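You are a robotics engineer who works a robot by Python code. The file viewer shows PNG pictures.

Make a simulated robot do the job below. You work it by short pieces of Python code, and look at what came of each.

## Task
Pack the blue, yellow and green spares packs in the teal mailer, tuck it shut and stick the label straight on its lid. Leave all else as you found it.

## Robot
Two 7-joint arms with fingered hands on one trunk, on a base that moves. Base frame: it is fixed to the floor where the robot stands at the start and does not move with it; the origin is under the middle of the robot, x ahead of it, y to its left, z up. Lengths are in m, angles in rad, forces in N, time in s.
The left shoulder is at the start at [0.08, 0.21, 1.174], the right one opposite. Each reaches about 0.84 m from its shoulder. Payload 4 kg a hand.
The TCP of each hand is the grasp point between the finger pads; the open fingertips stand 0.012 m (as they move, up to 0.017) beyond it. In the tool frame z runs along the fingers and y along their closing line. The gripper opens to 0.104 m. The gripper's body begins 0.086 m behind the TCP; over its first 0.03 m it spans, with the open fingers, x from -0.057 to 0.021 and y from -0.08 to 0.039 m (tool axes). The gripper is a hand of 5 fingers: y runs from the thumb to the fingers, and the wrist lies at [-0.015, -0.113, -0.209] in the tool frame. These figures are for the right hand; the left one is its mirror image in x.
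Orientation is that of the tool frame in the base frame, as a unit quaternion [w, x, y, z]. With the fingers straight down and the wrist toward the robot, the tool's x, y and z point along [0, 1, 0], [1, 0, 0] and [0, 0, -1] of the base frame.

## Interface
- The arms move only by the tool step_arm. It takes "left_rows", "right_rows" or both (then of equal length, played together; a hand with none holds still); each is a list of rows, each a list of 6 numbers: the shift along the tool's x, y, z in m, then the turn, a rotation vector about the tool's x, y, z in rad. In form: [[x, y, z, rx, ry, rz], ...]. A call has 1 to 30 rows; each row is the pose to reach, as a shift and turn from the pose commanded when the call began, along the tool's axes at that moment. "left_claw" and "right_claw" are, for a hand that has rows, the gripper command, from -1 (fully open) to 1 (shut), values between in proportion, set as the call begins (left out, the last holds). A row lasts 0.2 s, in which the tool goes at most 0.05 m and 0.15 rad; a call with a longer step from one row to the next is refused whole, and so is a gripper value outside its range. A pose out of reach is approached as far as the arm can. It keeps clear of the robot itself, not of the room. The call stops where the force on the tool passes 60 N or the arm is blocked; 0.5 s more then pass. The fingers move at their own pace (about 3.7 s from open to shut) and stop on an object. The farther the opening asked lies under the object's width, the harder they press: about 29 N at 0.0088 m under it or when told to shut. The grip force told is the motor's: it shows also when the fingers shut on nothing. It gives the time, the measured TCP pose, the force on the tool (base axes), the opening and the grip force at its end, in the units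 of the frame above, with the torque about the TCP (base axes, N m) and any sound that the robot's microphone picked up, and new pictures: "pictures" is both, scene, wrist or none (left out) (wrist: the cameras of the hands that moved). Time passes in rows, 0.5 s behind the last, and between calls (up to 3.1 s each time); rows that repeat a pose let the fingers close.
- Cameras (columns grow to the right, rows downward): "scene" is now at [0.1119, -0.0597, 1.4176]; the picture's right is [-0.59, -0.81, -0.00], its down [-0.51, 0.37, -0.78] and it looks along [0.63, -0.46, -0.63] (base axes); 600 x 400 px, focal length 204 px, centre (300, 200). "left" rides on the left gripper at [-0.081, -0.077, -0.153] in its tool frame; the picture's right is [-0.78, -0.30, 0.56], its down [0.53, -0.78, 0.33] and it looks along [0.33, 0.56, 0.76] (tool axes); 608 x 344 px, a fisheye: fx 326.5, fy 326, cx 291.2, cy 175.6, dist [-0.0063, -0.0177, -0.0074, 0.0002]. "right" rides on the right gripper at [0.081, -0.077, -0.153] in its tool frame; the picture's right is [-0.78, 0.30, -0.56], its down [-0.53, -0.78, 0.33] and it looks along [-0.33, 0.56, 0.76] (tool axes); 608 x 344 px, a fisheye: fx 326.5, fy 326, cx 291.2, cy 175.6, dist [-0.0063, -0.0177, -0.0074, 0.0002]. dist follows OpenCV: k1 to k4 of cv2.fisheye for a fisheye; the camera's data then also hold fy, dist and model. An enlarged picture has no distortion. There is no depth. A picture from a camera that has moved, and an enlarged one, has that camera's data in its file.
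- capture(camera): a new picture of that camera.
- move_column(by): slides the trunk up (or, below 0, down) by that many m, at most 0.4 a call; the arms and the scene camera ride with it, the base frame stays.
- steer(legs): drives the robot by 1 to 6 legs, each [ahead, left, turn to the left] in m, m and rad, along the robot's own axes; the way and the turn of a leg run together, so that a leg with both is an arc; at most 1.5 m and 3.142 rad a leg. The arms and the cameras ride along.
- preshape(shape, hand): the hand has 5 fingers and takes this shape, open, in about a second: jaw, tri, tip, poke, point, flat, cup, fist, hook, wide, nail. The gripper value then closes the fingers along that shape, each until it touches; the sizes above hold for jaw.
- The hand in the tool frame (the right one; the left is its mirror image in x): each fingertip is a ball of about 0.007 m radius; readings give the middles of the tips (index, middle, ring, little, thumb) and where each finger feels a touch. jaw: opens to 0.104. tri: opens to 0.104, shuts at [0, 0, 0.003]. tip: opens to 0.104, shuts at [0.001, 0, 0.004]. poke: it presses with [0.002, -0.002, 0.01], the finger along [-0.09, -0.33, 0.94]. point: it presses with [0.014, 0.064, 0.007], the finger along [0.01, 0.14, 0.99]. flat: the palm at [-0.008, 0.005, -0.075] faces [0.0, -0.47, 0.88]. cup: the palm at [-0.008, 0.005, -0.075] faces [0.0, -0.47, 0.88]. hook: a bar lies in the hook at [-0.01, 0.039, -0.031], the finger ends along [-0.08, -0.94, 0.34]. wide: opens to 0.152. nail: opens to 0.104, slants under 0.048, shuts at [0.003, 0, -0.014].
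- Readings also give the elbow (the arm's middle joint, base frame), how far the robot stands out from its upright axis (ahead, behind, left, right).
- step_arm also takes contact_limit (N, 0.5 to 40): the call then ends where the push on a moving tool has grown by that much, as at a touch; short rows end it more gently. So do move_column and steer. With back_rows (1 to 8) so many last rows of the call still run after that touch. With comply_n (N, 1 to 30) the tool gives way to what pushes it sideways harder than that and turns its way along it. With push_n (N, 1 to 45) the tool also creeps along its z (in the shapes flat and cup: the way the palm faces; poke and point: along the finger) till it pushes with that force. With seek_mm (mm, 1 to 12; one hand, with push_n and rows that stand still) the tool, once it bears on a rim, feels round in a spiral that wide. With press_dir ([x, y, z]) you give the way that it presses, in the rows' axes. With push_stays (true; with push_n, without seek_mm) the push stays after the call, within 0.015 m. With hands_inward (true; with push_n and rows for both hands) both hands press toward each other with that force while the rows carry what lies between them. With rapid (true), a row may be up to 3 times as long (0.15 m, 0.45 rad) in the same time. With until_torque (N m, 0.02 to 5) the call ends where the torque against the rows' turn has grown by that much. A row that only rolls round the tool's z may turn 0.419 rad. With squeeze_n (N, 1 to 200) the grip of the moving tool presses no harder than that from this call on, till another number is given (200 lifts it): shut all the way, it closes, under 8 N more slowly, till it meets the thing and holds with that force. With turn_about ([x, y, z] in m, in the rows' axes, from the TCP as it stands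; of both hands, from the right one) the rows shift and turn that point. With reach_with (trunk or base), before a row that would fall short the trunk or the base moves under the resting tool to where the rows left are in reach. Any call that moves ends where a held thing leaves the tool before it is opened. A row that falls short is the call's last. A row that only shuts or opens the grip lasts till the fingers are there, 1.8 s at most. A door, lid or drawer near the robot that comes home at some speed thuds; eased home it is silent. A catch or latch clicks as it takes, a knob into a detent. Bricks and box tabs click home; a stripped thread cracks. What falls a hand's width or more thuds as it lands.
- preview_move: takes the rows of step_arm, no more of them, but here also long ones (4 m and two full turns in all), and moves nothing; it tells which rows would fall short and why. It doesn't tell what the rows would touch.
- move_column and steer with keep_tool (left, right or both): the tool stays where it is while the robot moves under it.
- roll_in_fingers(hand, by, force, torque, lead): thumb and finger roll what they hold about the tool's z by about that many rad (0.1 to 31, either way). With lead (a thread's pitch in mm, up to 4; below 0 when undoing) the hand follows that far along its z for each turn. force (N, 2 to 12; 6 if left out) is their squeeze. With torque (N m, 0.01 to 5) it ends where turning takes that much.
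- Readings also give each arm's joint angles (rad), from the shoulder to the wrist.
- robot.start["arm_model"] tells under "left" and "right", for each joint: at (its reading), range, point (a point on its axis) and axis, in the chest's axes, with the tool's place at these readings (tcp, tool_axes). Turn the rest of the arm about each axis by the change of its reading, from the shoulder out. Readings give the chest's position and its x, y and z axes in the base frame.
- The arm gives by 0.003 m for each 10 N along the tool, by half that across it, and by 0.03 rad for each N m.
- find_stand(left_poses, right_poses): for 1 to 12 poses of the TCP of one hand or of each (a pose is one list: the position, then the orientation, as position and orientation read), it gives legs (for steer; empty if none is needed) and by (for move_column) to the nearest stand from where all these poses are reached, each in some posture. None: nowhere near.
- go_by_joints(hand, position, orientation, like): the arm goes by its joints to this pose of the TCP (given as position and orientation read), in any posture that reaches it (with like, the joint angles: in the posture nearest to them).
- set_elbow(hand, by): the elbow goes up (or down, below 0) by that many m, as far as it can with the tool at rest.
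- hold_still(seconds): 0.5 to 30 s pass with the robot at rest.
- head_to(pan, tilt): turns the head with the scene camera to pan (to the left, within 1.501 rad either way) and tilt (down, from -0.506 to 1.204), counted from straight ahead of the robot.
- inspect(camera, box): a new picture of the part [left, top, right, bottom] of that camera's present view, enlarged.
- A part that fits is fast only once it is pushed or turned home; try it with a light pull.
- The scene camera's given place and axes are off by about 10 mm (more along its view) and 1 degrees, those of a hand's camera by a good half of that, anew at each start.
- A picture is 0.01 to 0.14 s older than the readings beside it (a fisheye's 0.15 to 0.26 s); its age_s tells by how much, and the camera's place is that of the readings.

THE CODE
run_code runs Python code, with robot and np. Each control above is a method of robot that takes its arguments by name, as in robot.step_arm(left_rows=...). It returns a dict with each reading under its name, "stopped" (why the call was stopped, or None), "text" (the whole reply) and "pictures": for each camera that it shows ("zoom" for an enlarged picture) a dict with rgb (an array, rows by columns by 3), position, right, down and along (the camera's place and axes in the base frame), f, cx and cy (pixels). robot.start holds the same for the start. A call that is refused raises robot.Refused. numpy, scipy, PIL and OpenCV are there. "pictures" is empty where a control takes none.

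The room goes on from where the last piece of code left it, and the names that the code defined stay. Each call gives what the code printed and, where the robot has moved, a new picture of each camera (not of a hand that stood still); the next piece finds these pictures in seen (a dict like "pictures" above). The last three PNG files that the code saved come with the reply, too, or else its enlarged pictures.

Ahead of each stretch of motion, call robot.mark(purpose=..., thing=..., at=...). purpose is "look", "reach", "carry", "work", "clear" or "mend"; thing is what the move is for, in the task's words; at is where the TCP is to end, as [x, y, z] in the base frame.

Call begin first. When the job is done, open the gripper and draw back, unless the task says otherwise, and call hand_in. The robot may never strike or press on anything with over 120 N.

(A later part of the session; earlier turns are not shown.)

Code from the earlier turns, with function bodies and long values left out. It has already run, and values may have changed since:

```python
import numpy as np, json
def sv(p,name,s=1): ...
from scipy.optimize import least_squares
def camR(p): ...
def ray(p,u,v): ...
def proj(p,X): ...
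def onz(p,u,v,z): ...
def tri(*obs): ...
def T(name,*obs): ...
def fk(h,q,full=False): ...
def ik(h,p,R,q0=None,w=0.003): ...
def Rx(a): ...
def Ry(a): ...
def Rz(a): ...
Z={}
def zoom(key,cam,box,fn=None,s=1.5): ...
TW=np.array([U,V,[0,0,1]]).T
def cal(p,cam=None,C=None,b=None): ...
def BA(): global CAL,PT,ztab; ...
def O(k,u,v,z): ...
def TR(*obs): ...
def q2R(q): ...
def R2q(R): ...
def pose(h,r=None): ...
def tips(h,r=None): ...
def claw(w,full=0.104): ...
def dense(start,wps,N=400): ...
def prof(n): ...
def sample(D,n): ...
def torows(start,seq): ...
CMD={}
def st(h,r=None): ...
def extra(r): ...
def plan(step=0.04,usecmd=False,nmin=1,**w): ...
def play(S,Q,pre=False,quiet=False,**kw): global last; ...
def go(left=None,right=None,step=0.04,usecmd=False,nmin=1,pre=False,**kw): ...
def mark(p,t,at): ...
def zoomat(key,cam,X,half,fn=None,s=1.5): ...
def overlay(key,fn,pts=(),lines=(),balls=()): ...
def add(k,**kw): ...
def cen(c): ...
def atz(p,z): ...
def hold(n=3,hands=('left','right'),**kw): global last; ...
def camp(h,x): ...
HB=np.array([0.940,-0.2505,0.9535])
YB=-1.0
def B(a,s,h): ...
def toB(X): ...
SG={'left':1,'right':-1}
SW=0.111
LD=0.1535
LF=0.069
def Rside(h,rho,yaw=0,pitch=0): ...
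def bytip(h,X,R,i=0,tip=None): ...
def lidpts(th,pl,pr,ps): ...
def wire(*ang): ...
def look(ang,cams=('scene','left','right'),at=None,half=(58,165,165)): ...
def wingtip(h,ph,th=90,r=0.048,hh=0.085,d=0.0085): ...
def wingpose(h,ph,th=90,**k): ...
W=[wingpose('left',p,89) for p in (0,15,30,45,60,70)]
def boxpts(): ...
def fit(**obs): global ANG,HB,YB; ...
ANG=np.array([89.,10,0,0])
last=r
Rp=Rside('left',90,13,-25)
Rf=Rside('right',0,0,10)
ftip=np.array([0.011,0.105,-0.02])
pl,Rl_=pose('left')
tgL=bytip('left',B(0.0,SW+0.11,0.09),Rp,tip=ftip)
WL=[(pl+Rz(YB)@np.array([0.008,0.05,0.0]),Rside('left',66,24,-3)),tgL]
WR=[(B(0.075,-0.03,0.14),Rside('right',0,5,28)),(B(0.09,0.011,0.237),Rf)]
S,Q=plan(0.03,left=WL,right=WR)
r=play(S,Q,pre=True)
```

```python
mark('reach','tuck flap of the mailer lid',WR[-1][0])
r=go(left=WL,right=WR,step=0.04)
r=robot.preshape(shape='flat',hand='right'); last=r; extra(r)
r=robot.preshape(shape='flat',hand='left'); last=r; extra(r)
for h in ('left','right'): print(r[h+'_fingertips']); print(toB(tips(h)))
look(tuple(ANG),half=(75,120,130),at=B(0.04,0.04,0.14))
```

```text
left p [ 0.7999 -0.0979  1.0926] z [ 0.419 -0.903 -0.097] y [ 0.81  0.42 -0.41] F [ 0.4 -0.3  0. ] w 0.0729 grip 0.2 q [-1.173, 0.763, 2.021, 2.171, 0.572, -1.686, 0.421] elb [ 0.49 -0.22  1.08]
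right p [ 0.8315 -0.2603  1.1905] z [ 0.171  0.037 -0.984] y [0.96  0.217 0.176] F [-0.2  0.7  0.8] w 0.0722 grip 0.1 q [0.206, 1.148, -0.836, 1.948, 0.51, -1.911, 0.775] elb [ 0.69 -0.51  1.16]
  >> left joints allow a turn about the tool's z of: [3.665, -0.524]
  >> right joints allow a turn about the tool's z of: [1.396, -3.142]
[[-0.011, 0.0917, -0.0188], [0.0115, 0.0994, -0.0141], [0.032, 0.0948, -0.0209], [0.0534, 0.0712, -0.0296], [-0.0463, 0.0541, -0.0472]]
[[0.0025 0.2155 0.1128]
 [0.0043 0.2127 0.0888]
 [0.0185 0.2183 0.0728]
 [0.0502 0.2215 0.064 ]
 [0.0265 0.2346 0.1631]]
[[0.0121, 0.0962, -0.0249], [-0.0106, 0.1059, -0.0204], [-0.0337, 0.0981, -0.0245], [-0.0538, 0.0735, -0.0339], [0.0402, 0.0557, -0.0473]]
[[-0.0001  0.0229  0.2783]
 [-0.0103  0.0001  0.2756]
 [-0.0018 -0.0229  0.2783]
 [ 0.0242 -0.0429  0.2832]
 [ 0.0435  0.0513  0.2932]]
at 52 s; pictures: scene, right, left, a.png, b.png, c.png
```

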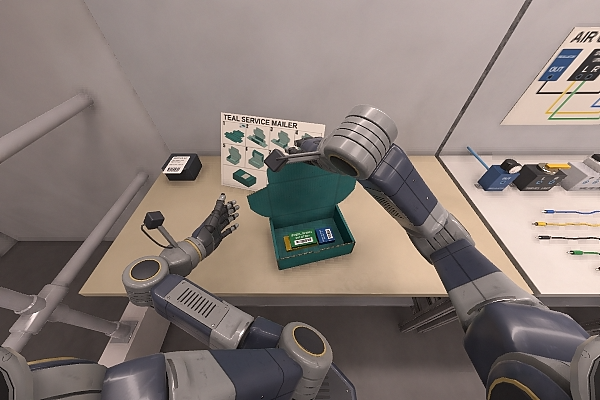

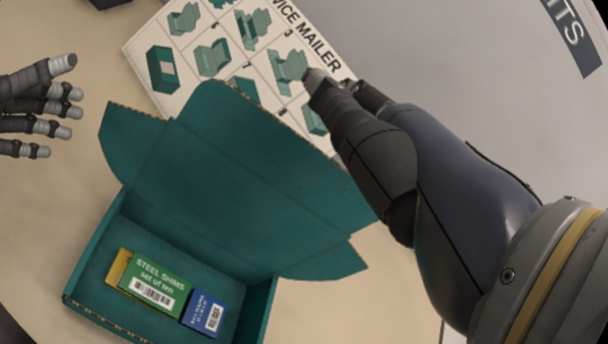

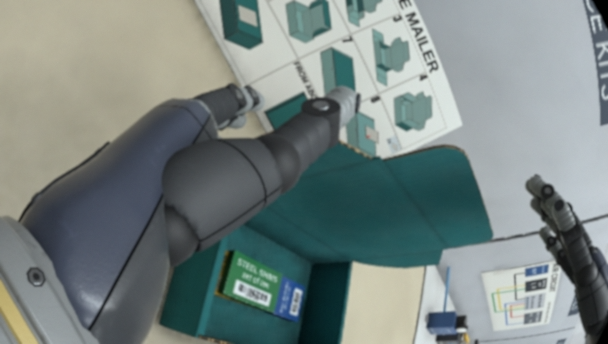

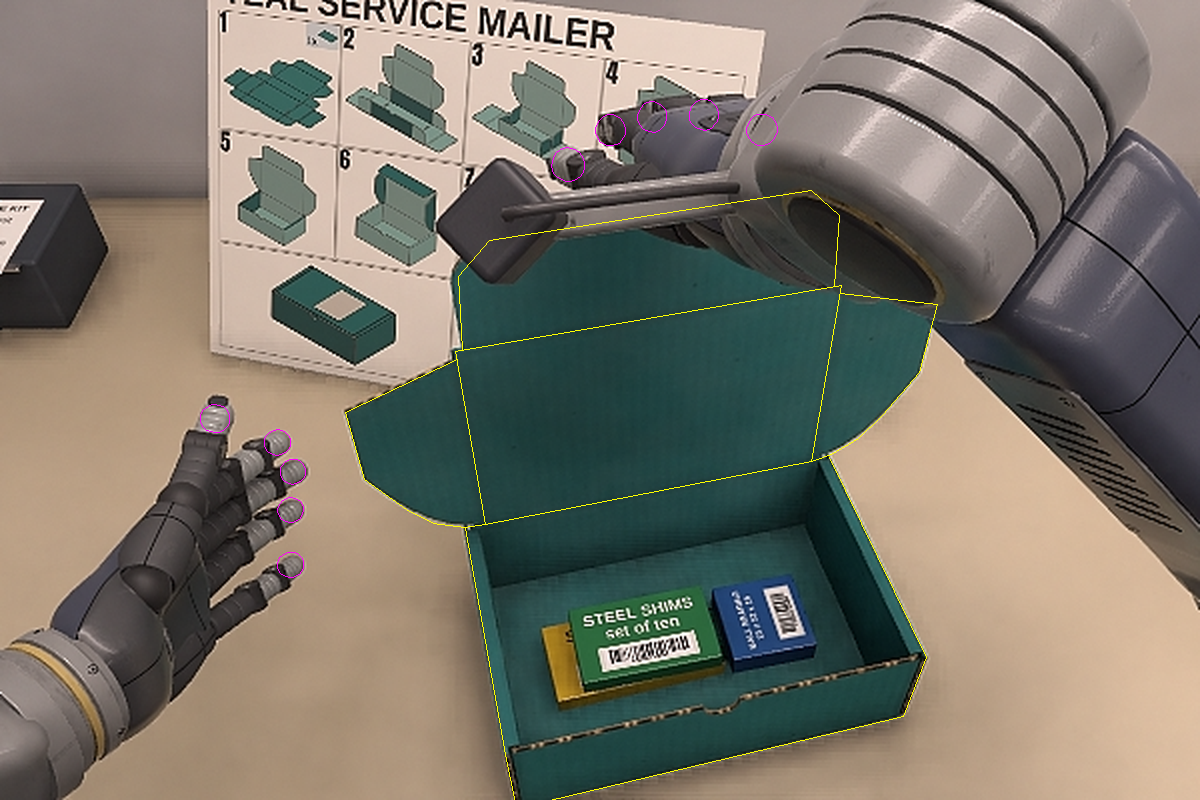

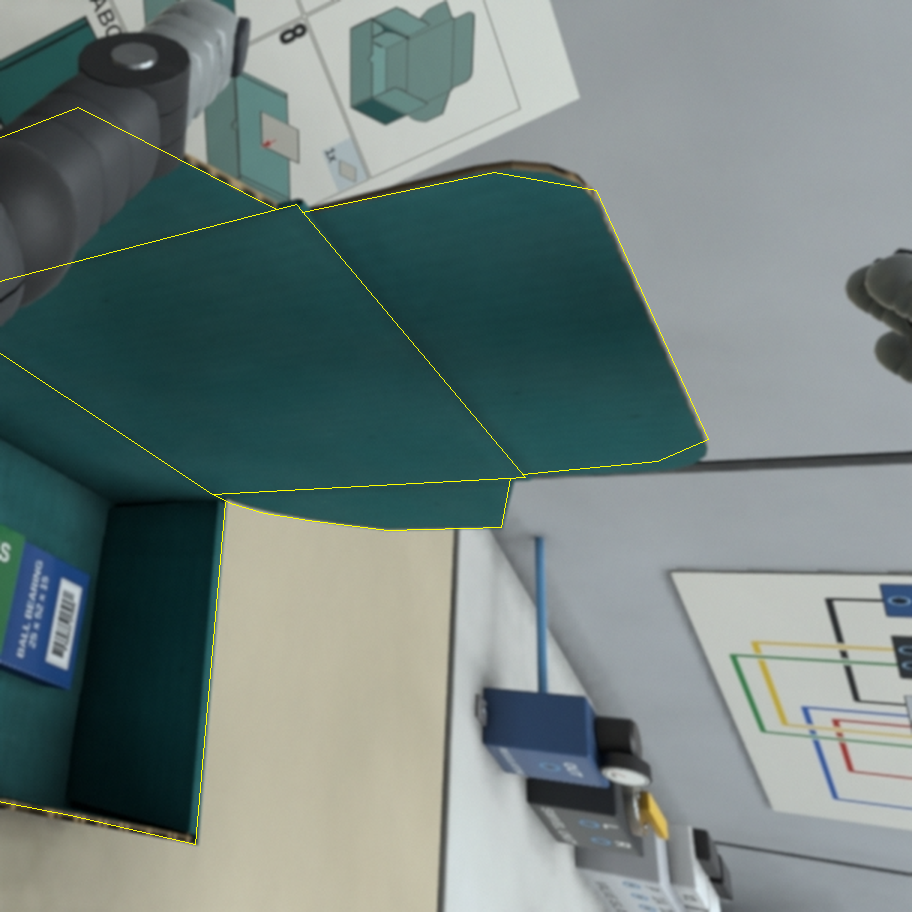

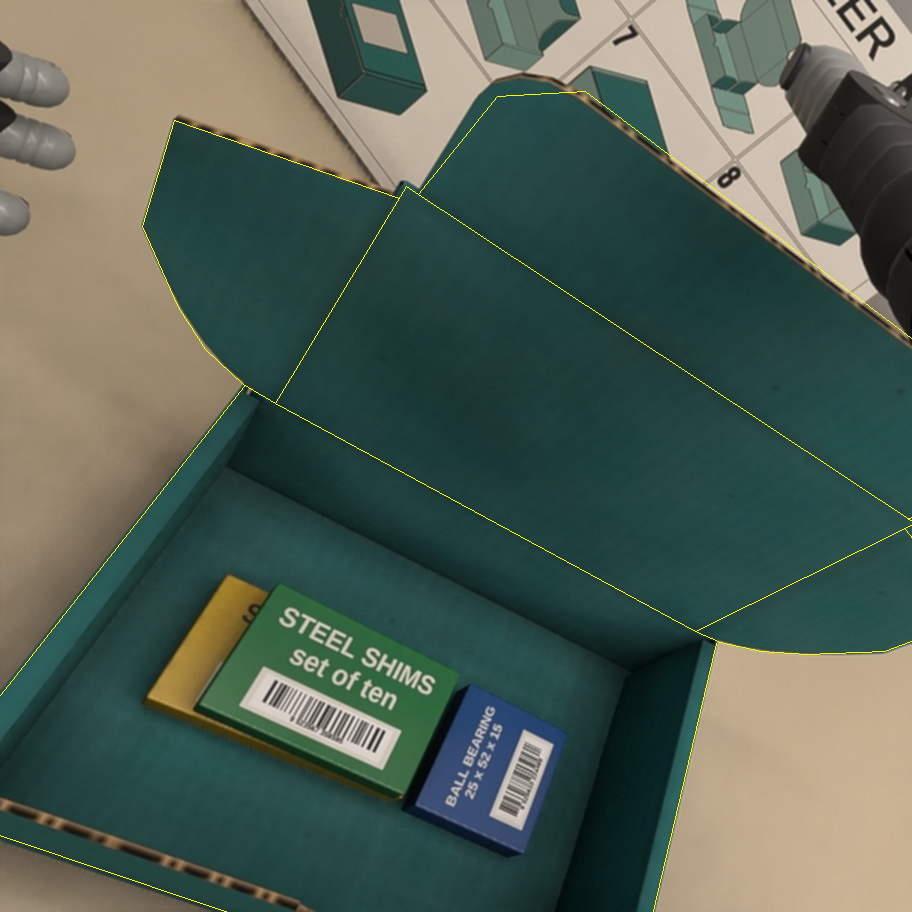

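```python
MT={'right':np.array([-0.0106,0.1059,-0.0204]),'left':np.array([0.0106,0.1059,-0.0204])}
Rf=Rside('right',0,0,5)
def flaptip(ps,th=90,c=0.023,sl=19):
    t=np.radians(th); e=np.array([np.cos(t),0,np.sin(t)]); n=np.array([np.sin(t),0,-np.cos(t)]); p=np.radians(ps)
    w=np.cos(p)*e+np.sin(p)*n; no=np.sin(p)*e-np.cos(p)*n; g=np.radians(sl)
    if ps+90-th<90-sl: return B(*(LD*e+LF*w+0.0015*no+c*np.array([-np.cos(g),0,-np.sin(g)])+0.007*np.array([-np.sin(g),0,np.cos(g)])))
    return B(*(LD*e+(LF-c)*w+0.0085*no))
def fp(X,R=None): return bytip('right',X,Rf if R is None else R,tip=MT['right'])
W=[fp(flaptip(0,93)+[0,0,0.006])]+[fp(flaptip(p)) for p in (8,20,30,40,50)]
mark('work','tuck flap of the mailer lid',W[-1][0])
go(right=W,step=0.012,pre=True)
r=go(right=W,step=0.012,contact_limit=14)
look((90,3,0,50),cams=('left','right'),half=(75,125,140),at=B(0.04,0.0,0.13))
```

```text
12 rows; every row is in reach
right fingertips at the last pose, as now bent (base frame): [[0.719, -0.56, 1.155], [0.725, -0.583, 1.151], [0.713, -0.604, 1.154], [0.685, -0.621, 1.162], [0.682, -0.525, 1.173]]
right p [ 0.7914 -0.2697  1.1279] z [ 0.115  0.024 -0.993] y [0.967 0.226 0.118] F [-1.6 -1.  10.1] w 0.0961 grip 0.1 q [0.298, 0.955, -0.981, 2.089, 0.429, -1.892, 0.81] elb [ 0.65 -0.53  1.11]
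  >> right_touch: [[0.0124, 0.0848, -0.0331], [-0.01, 0.0846, -0.0324], [-0.0314, 0.0834, -0.0328], -, -]
  >> right joints allow a turn about the tool's z of: [0.175, -3.84]
at 57 s; pictures: scene, right, left, a.png, b.png
```

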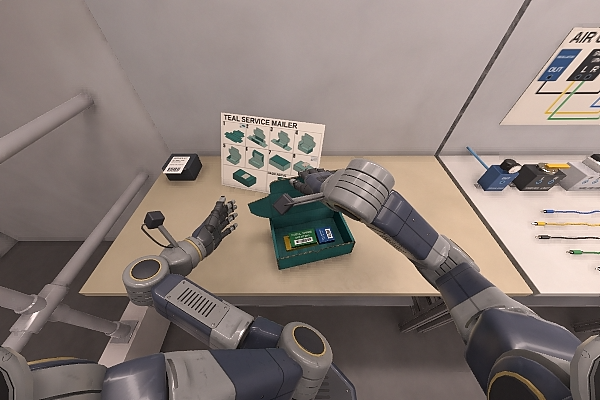

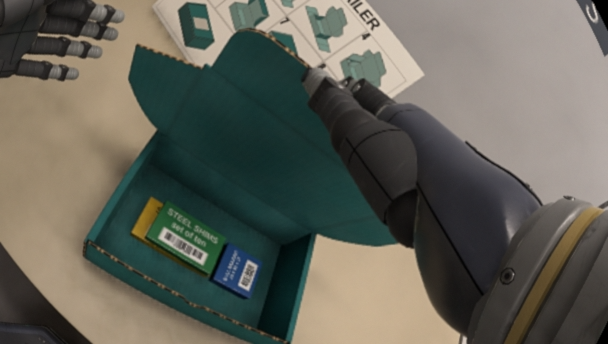

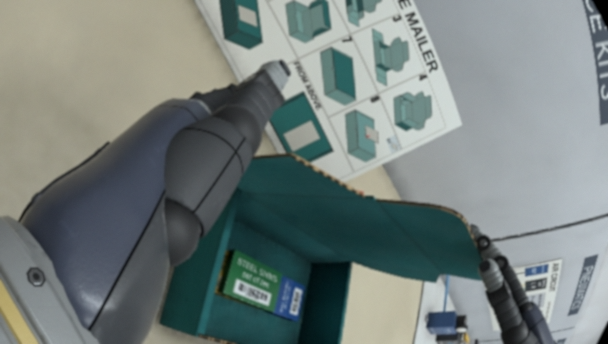

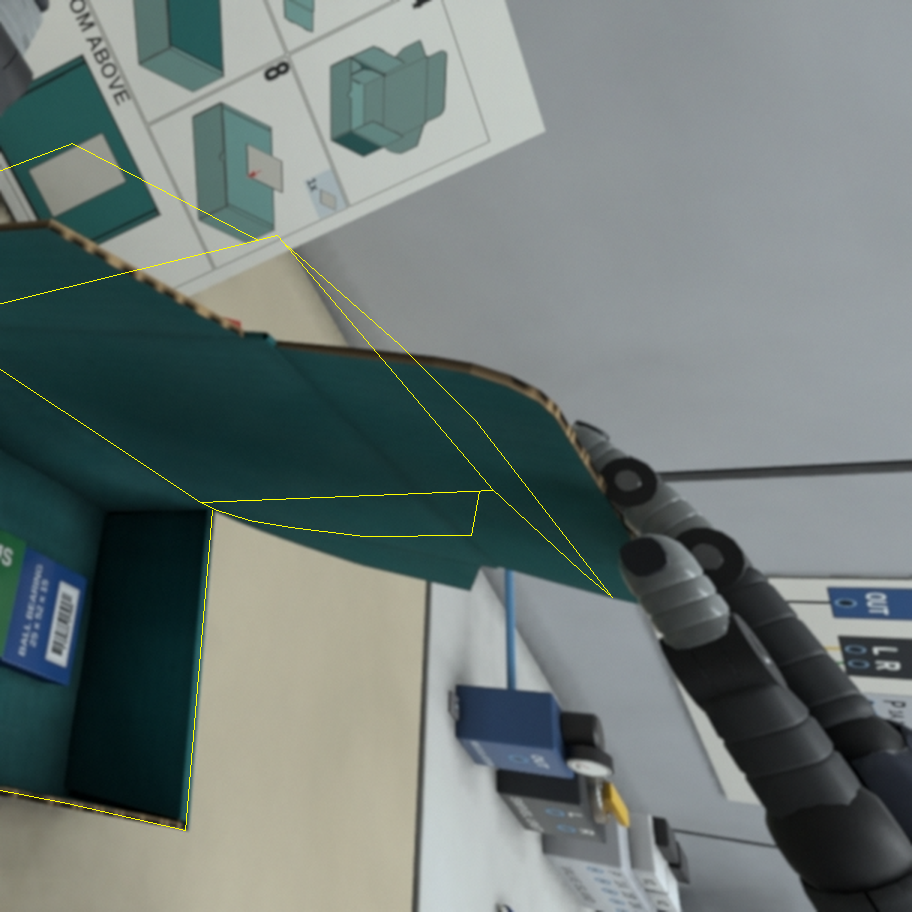

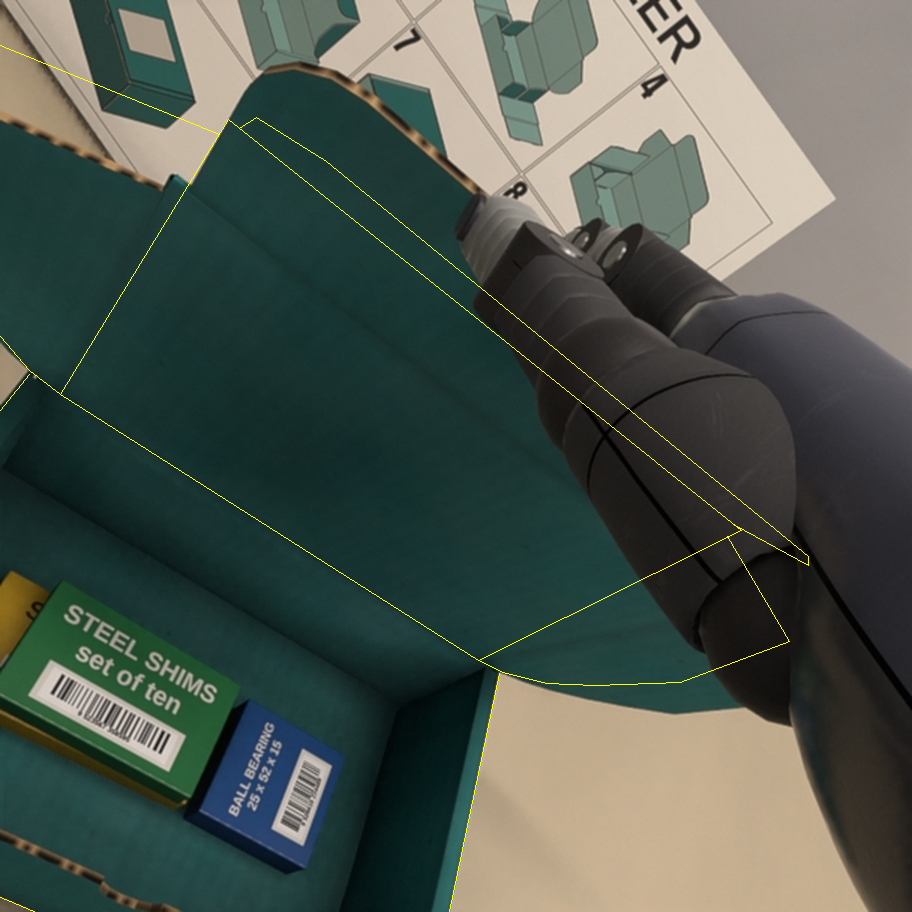

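```python
HB0,YB0=HB.copy(),YB
ANG=np.array([78.,3,0,5])
fit(vL=dict(cL=(268,339),wL1=(50,225),edge=(585,458),FRt=(187,829),BRt=(212,508),wR1=(471,590),BRin=(106,512)),vR=dict(cL=(178,179),edge=(420,137),BRt=(498,672),BLt=(29,374)))
r=robot.hold_still(seconds=1.5); last=r; extra(r); print(r['right_wrist_torque'],r['right_fingertips']); print(toB(tips('right')))
def FB(h,r=None):
    r=r or last; f=np.array(r.get(h+'_mean force',r[h+'_ft_force'])); return ((TW.T@f)@Rz(YB))*np.array([-1,1,1])
print(FB('right'), toB(lidpts(*ANG)['fL2']))
zoom('above','left',[255,75,355,175],'a.png')
```

```text
vL cL 2.1; vL wL1 0.6; vL edge 0.6; vL FRt 0.7; vL BRt 0.4; vL wR1 1.0; vL BRin 0.2; vR cL 1.2; vR edge 0.5; vR BRt 1.1; vR BLt 0.6; 
HB [ 0.921  -0.2513  0.9535] yaw 13.58 ANG [78.5  1.5  3.   5.2]
  >> left_mean force: [0.18, -0.05, -0.12]
  >> right_mean force: [-1.28, -0.14, 9.87]
  >> right_touch: [[0.0123, 0.0804, -0.0327], -, [-0.0312, 0.0799, -0.0327], [-0.0551, 0.0763, -0.032], -]
[-0.28, -0.7, -0.09] [[0.012, 0.0968, -0.0246], [-0.0103, 0.1061, -0.0198], [-0.033, 0.0972, -0.0224], [-0.0546, 0.0766, -0.0369], [0.0402, 0.0557, -0.0473]]
[[ 0.0373  0.0235  0.2097]
 [ 0.0276  0.0012  0.206 ]
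 [ 0.0369 -0.0215  0.2075]
 [ 0.0592 -0.0429  0.2196]
 [ 0.0805  0.0521  0.2275]]
[ 1.2403 -0.3458  9.87  ] [0.0505 0.085  0.2165]
at 59 s; pictures: scene, right, a.png
```

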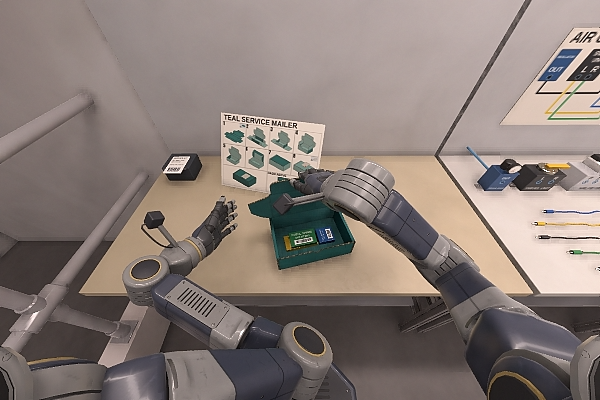

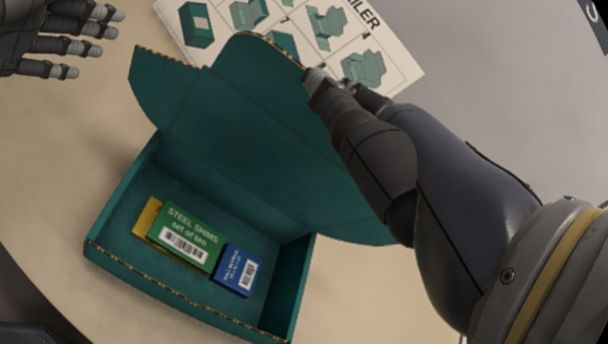

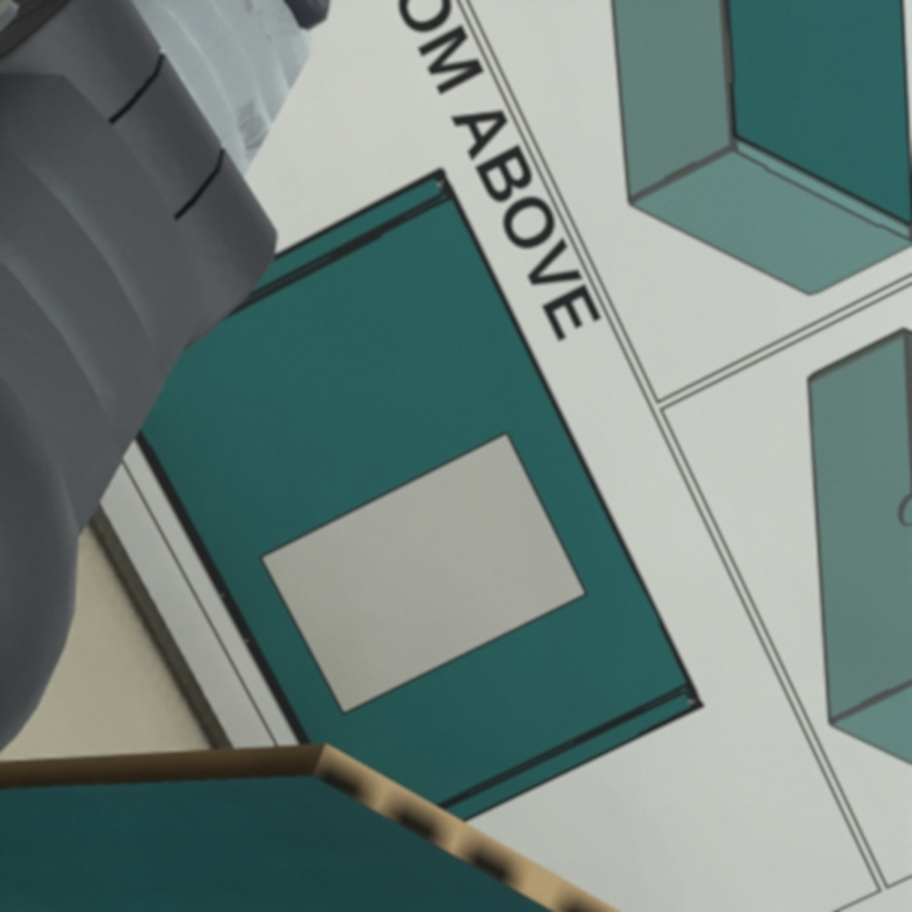

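```python
zoomat('t','left',B(0.055,0,0.215),55,s=2); overlay('t','a.png',balls=tips('right'))
zoomat('t2','scene',B(0.055,0.02,0.215),34,s=2); overlay('t2','b.png')
r=robot.hold_still(seconds=0.5); last=r; extra(r)
```

```text
>> left_mean force: [-0.02, -0.04, -0.17]
  >> right_mean force: [-0.9, 0.16, 8.19]
  >> right_touch: [[0.0122, 0.0798, -0.0326], -, [-0.0317, 0.0807, -0.0333], [-0.0546, 0.0767, -0.0332], -]
at 59 s; pictures: scene, right, a.png, b.png
```

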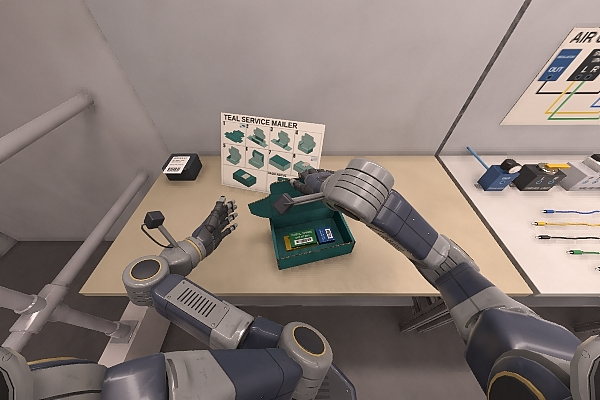

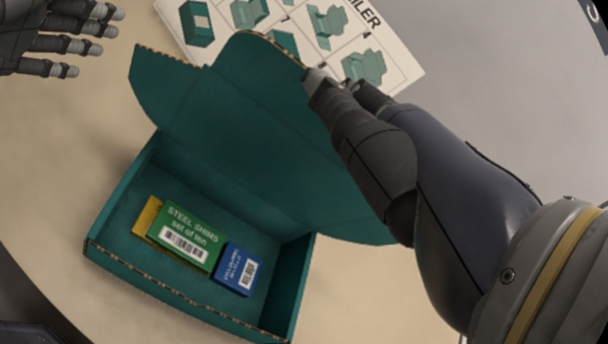

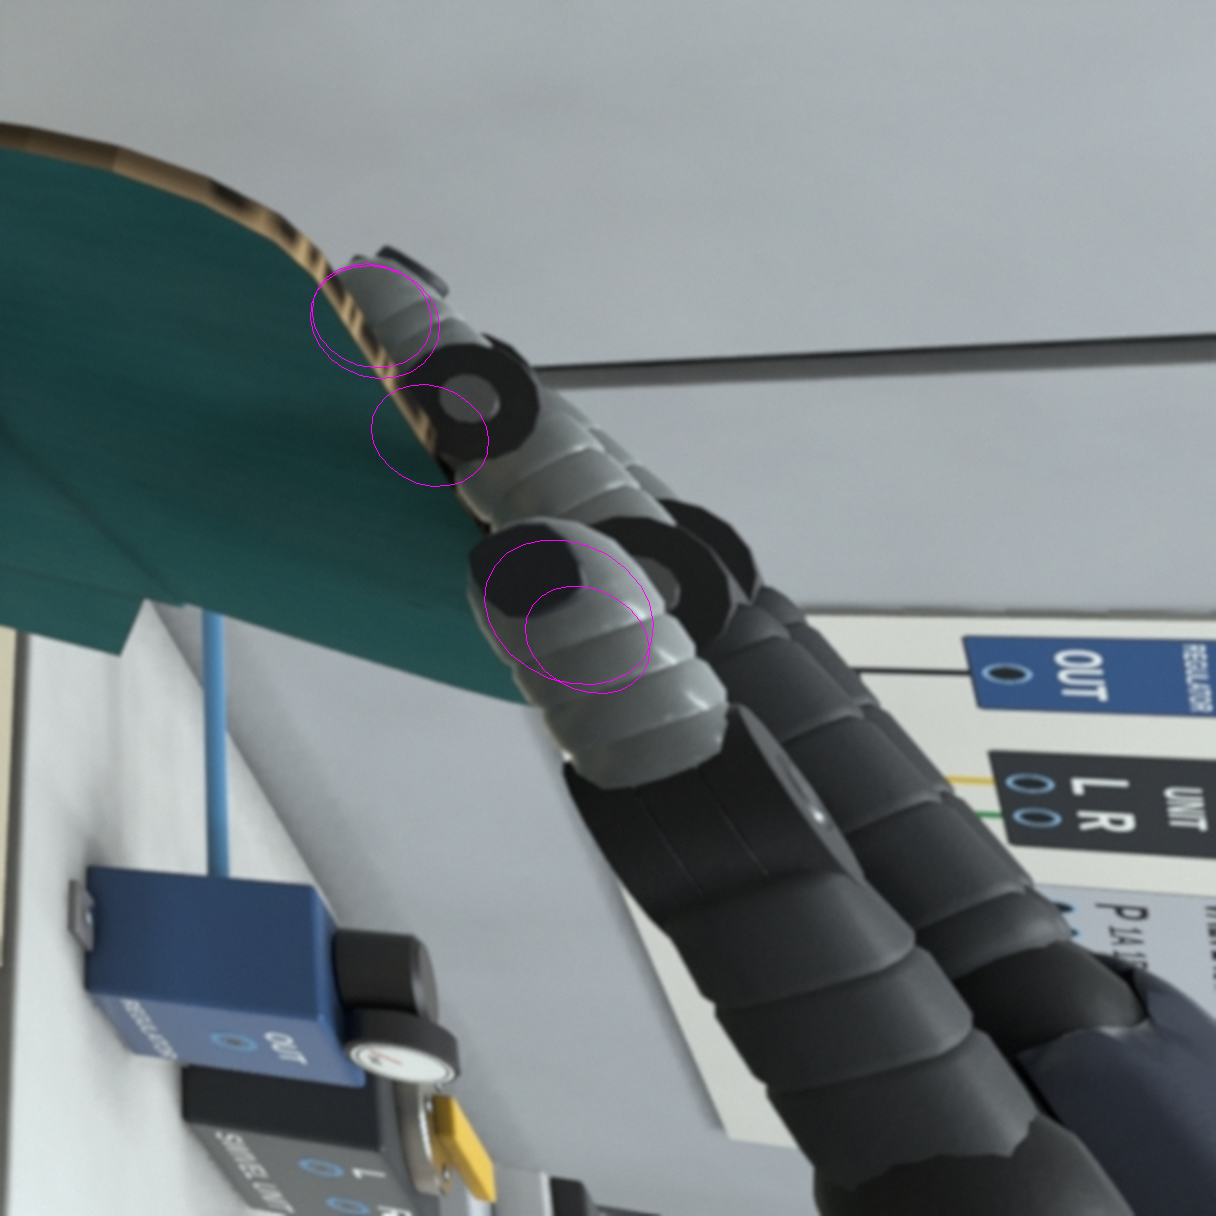

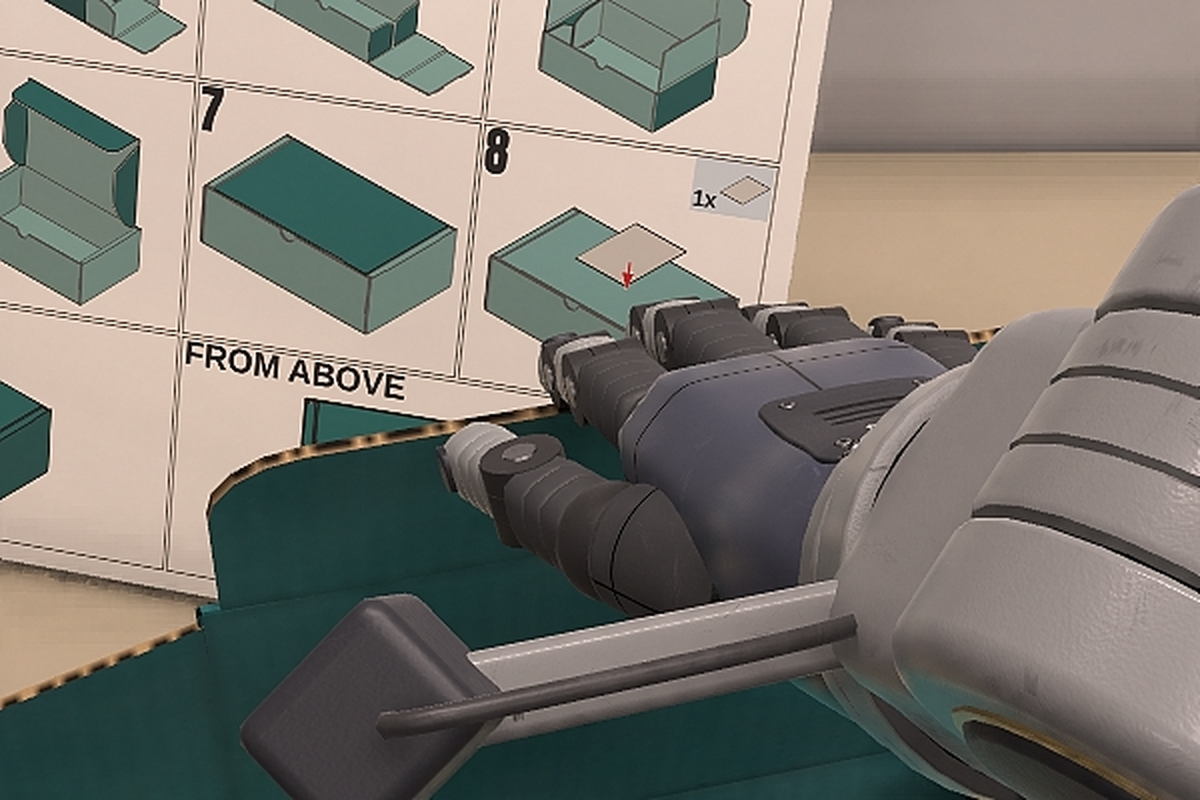

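```python
def ontool(k,u,v,h,x):
    p,R=pose(h,Z[k]['r']); o,d=ray(cal(Z[k]),u/Z[k]['s'],v/Z[k]['s']); o=R.T@(o-p); d=R.T@d; return o+d*(x-o[0])/d[0]
print('tip',ontool('t',385,312,'right',0.012),'DIP',ontool('t',468,398,'right',0.0185),'PIP',ontool('t',655,590,'right',0.019),'prox',ontool('t',850,960,'right',0.011))
for k,(pts) in {'b2R':[(529,276,0.006),(552,217,0.013),(621,160,0.015),(745,140,0.012)]}.items():
    print([ontool(k,u,v,'right',x) for u,v,x in pts])
print('thumb',[ontool('b2R',u,v,'right',x) for u,v,x in [(410,675,0),(436,667,0.01),(560,660,0.002),(660,600,0.004),(830,440,0.004)]])
```

```text
tip [ 0.012   0.0981 -0.0258] DIP [ 0.0185  0.0852 -0.0356] PIP [ 0.019   0.0645 -0.0524] prox [ 0.011   0.0318 -0.0655]
[array([0.006 , 0.0448, 0.0055]), array([ 0.013 ,  0.0493, -0.0099]), array([ 0.015 ,  0.0492, -0.0348]), array([ 0.012 ,  0.0354, -0.067 ])]
thumb [array([ 0.    , -0.0454,  0.0079]), array([ 0.01  , -0.0498, -0.0192]), array([ 0.002 , -0.0465, -0.0391]), array([ 0.004 , -0.0408, -0.0601]), array([ 0.004 , -0.0232, -0.0846])]
at 59 s; pictures: none, as the robot has not moved
```

```python
CP=np.array([-0.0106,0.081,-0.033])
c0=toB(CMD['right'][0]+CMD['right'][1]@CP); print(c0,toB(pose('right')[0]+pose('right')[1]@CP))
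Rf=Rside('right',0,0,24)
W=[bytip('right',B(c0[0]-0.001,0,c0[2]-0.001),Rside('right',0,0,18),tip=CP),bytip('right',B(c0[0]-0.002,0,c0[2]-0.007),Rf,tip=CP),bytip('right',B(0.059,0,0.190),Rf,tip=CP)]
mark('work','tuck flap of the mailer lid',W[-1][0])
S,Q=plan(0.03,usecmd=True,right=W[:1]); 
Q['right']+=sample(dense(W[0],W[1:]),7)
r=play(S,Q,contact_limit=22); print(FB('right'),toB(tips('right')))
look((90,3,0,55),cams=('left','right'),half=(75,125,140),at=B(0.04,0.0,0.13))
```

```text
[0.0527 0.0006 0.2085] [0.0539 0.0014 0.2159]
right p [ 0.8025 -0.2679  1.0843] z [ 0.42   0.096 -0.902] y [0.877 0.211 0.431] F [-1.5  1.3  6.3] w 0.0959 grip 0.1 q [0.632, 0.616, -1.442, 2.213, -0.122, -1.442, 0.803] elb [ 0.56 -0.56  1.05]
  >> right_touch: [[0.0121, 0.0788, -0.0317], -, [-0.0324, 0.0795, -0.0305], [-0.0519, 0.079, -0.0309], -]
  >> right joints allow a turn about the tool's z of: [0.873, -4.363]
[1.1801 1.6302 6.3   ] [[ 0.0434  0.0239  0.1908]
 [ 0.0317  0.      0.1925]
 [ 0.0422 -0.0204  0.1921]
 [ 0.0688 -0.0427  0.1919]
 [ 0.0891  0.0521  0.1973]]
at 63 s; pictures: scene, right, a.png, b.png
```

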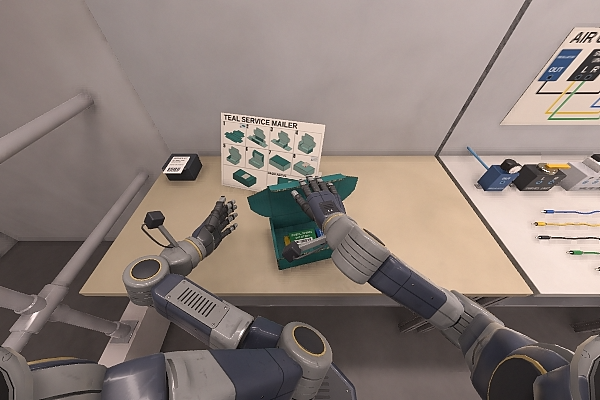

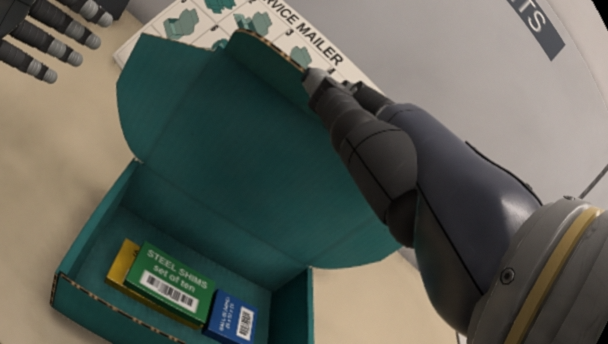

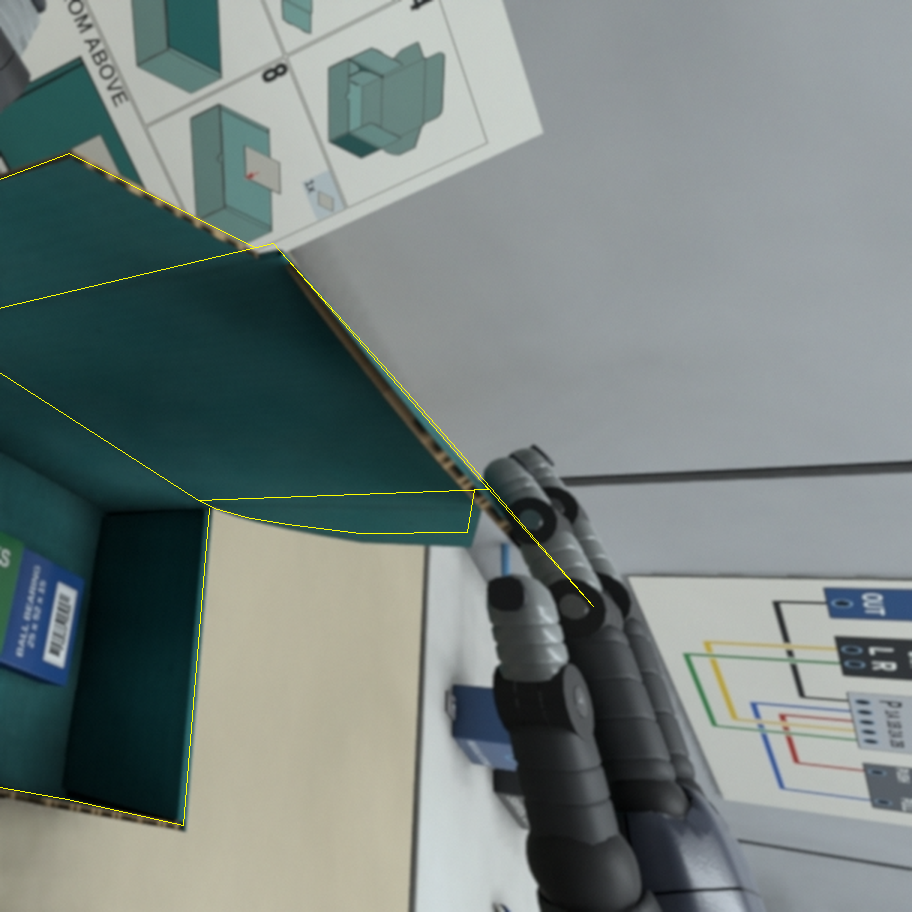

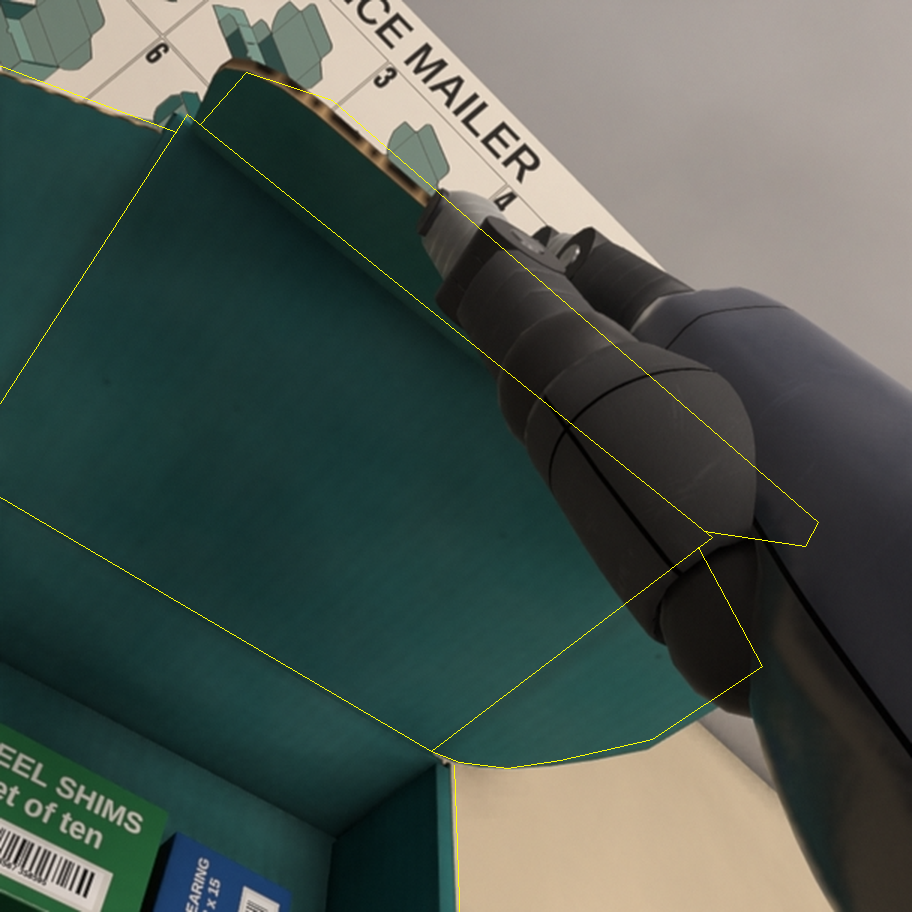

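```python
def flapface(ps,th=90,r=0.049,d=0.0085):
    t=np.radians(th); e=np.array([np.cos(t),0,np.sin(t)]); n=np.array([np.sin(t),0,-np.cos(t)]); p=np.radians(ps)
    return B(*(LD*e+r*(np.cos(p)*e+np.sin(p)*n)+d*(np.sin(p)*e-np.cos(p)*n)))
W=[fp(flapface(p,d=0.006)) for p in (72,85,100,115,127)]
mark('work','tuck flap of the mailer lid',W[-1][0])
r=go(right=W,usecmd=True,step=0.009); print(FB('right'),toB(tips('right')))
zoomat('f1','left',B(0.04,0,0.13),125); overlay('f1','c.png',lines=wire(90,3,3,127))
W=[fp(flapface(p)) for p in (112,92)]
mark('clear','tuck flap of the mailer lid',W[-1][0])
r=go(right=W,usecmd=True,step=0.015); print(FB('right'),toB(tips('right')))
look((90,3,3,110),cams=('left','right'),half=(75,125,140),at=B(0.04,0.0,0.12))
```

```text
right p [ 0.7914 -0.2705  1.0283] z [ 0.428  0.102 -0.898] y [0.872 0.216 0.44 ] F [-2.5 -0.7  8.5] w 0.0959 grip 0.1 q [0.976, 0.499, -1.833, 2.164, -0.297, -1.216, 0.855] elb [ 0.5  -0.57  1.03]
  >> right_touch: [-, [-0.0108, 0.1119, -0.0212], [-0.0317, 0.0993, -0.0184], -, -]
  >> right joints allow a turn about the tool's z of: [1.047, -1.222]
[ 2.6142 -0.1257  8.5   ] [[ 0.0559  0.0248  0.1394]
 [ 0.0416  0.0014  0.1461]
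 [ 0.0524 -0.0191  0.1396]
 [ 0.0784 -0.0428  0.1414]
 [ 0.1014  0.0524  0.1416]]
right p [ 0.7848 -0.2722  1.055 ] z [ 0.407  0.097 -0.908] y [0.882 0.216 0.419] F [-0.2  0.   3.9] w 0.0 grip 0.0 q [0.841, 0.511, -1.669, 2.229, -0.216, -1.346, 0.792] elb [ 0.51 -0.57  1.03]
  >> right_touch: [-, [-0.0113, 0.0987, -0.0084], -, -, -]
  >> right joints allow a turn about the tool's z of: [1.047, -4.538]
[0.2136 0.0662 3.9   ] [[ 0.0597  0.0242  0.163 ]
 [ 0.0515  0.0008  0.1552]
 [ 0.0578 -0.0195  0.1644]
 [ 0.084  -0.0429  0.1657]
 [ 0.1066  0.0521  0.1677]]
at 67 s; pictures: scene, right, c.png, a.png, b.png
```

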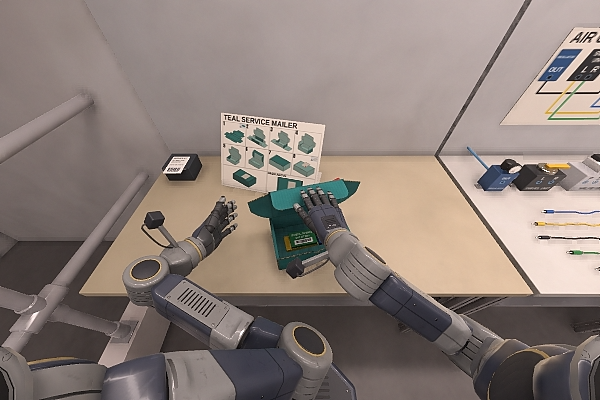

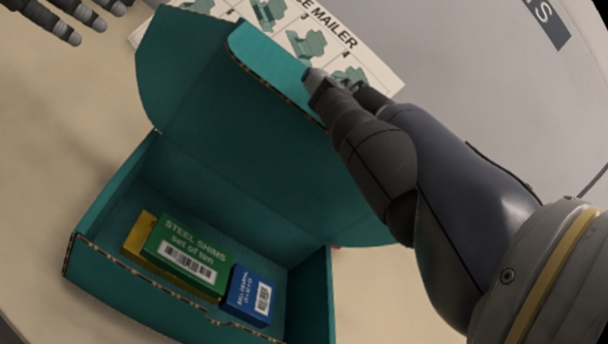

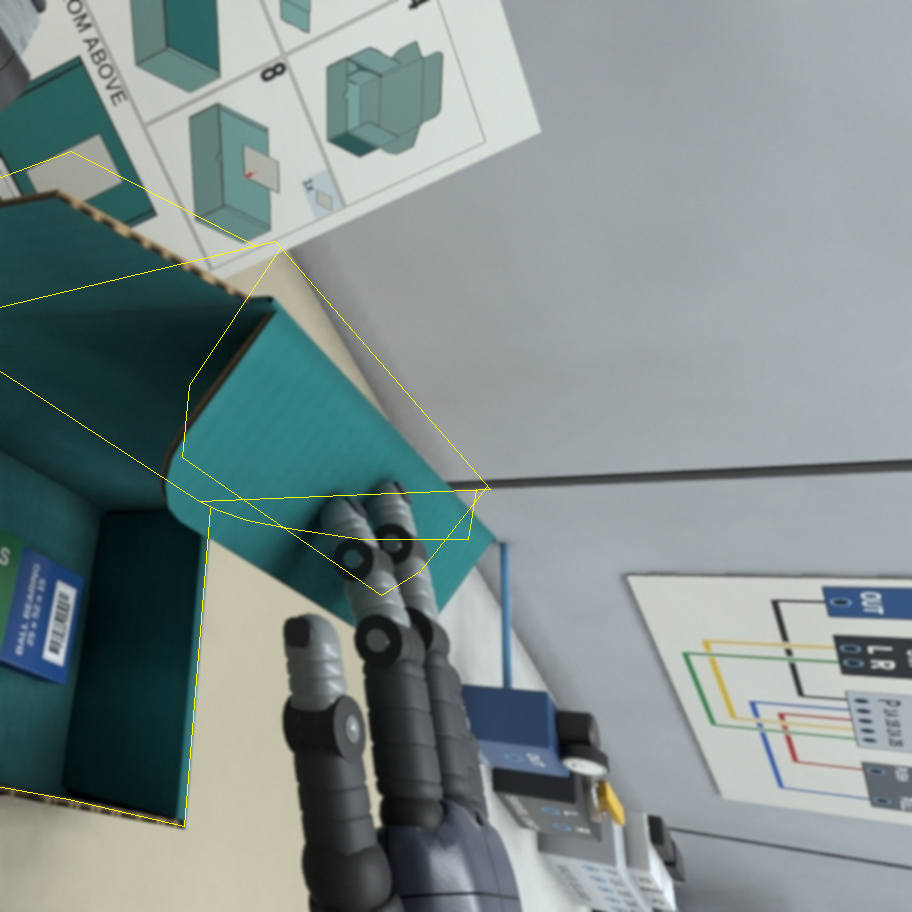

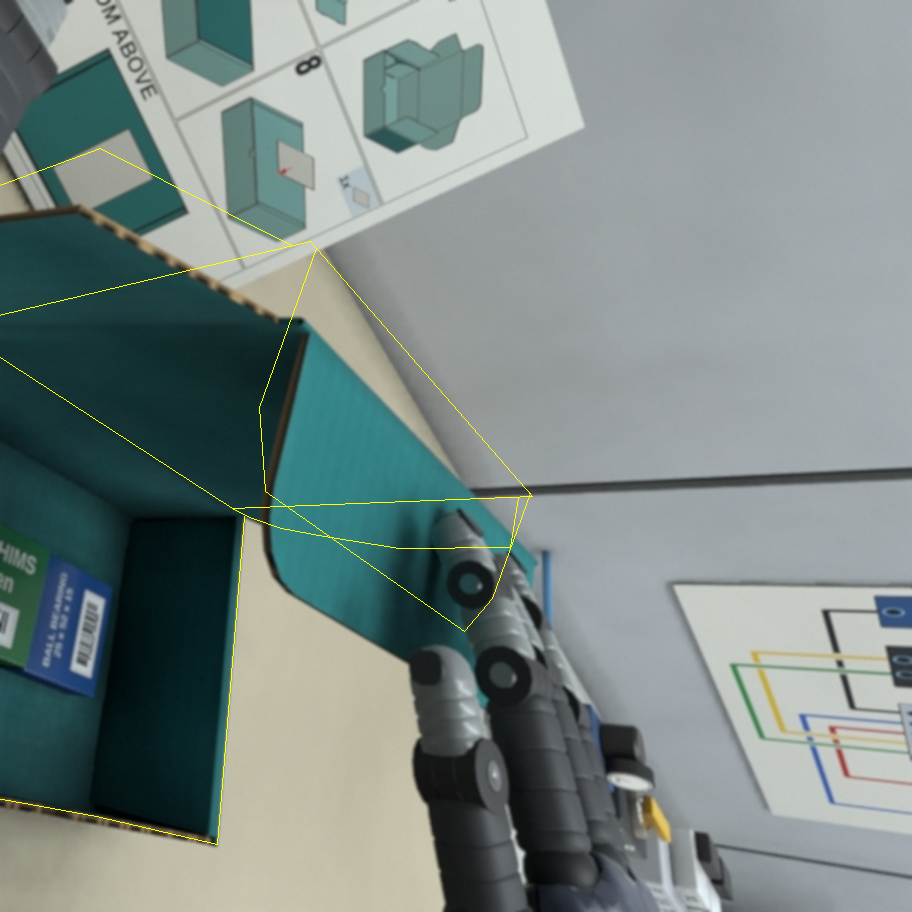

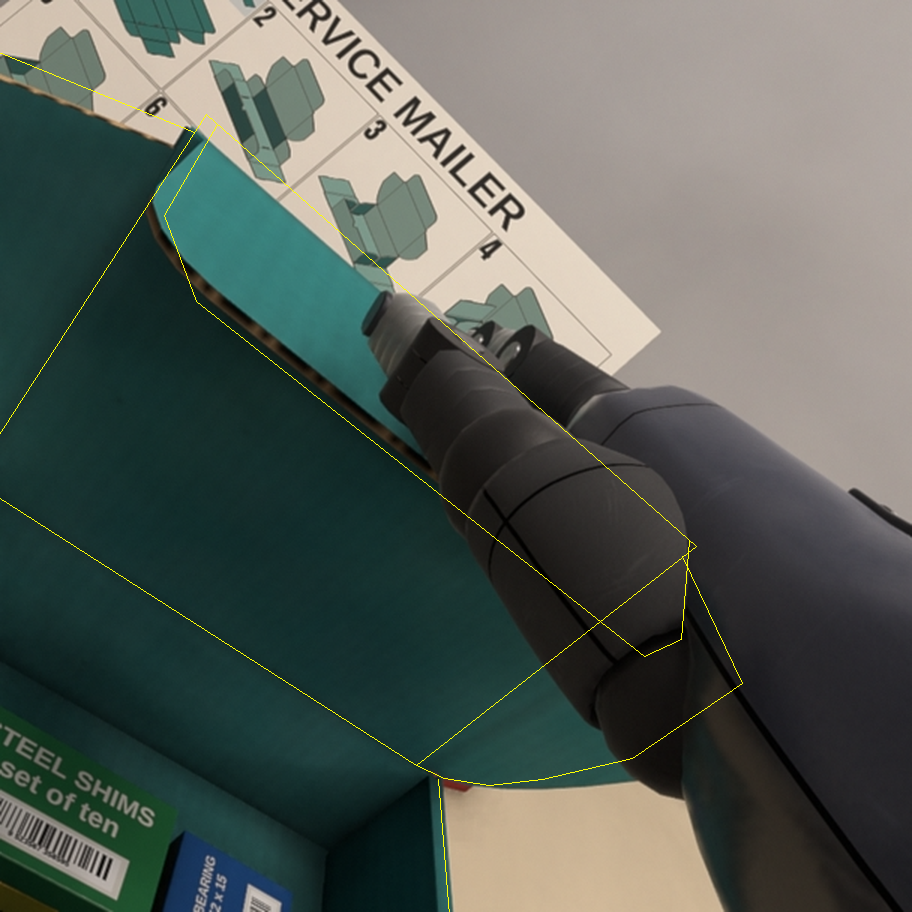

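```python
ANG=np.array([83.,3,3,115])
fit(f1=dict(cL=(271,299),wL1=(57,193),edge=(290,580),FRt=(185,826),cR=(497,539),BRin=(105,513)))
fit(vL=dict(cL=(301,321),wL1=(79,208),edge=(350,627),FRt=(218,843),BRin=(133,519),BRt=(244,515)),vR=dict(cL=(187,130),edge=(300,368),BRt=(439,777)))
r=robot.hold_still(seconds=1); last=r; extra(r); print(FB('right'),r['right_fingertips'],r['right_gripper_width'],r['left_fingertips'],r['left_gripper_width']); print(toB(tips('right')))
```

```text
f1 cL 0.6; f1 wL1 1.0; f1 edge 0.0; f1 FRt 1.1; f1 cR 2.3; f1 BRin 0.9; 
HB [ 0.9222 -0.2523  0.9535] yaw 12.83 ANG [ 81.9   2.    3.  131.7]
vL cL 0.3; vL wL1 0.7; vL edge 0.2; vL FRt 1.0; vL BRin 0.9; vL BRt 0.6; vR cL 0.5; vR edge 0.1; vR BRt 0.6; 
HB [ 0.9197 -0.2512  0.9535] yaw 13.96 ANG [80.9  0.4  3.  88.1]
  >> left_mean force: [-0.08, -0.09, 0.08]
  >> right_mean force: [0.03, 0.26, 2.23]
  >> right_touch: [[0.0118, 0.0938, -0.0192], [-0.0101, 0.1049, -0.0145], -, -, -]
[0.0109 0.2615 2.23  ] [[0.0118, 0.0957, -0.0251], [-0.0099, 0.1054, -0.0193], [-0.0315, 0.0985, -0.0238], [-0.0549, 0.0751, -0.0359], [0.0402, 0.0557, -0.0473]] 0.0 [[-0.0109, 0.0942, -0.0206], [0.0108, 0.1061, -0.0194], [0.0324, 0.0979, -0.0238], [0.0541, 0.073, -0.0318], [-0.0401, 0.0571, -0.0474]] 0.0
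[[ 0.0583  0.0224  0.1615]
 [ 0.0472  0.0007  0.1604]
 [ 0.0554 -0.0209  0.1617]
 [ 0.0819 -0.0441  0.1633]
 [ 0.1037  0.0511  0.1652]]
at 68 s; pictures: scene
```

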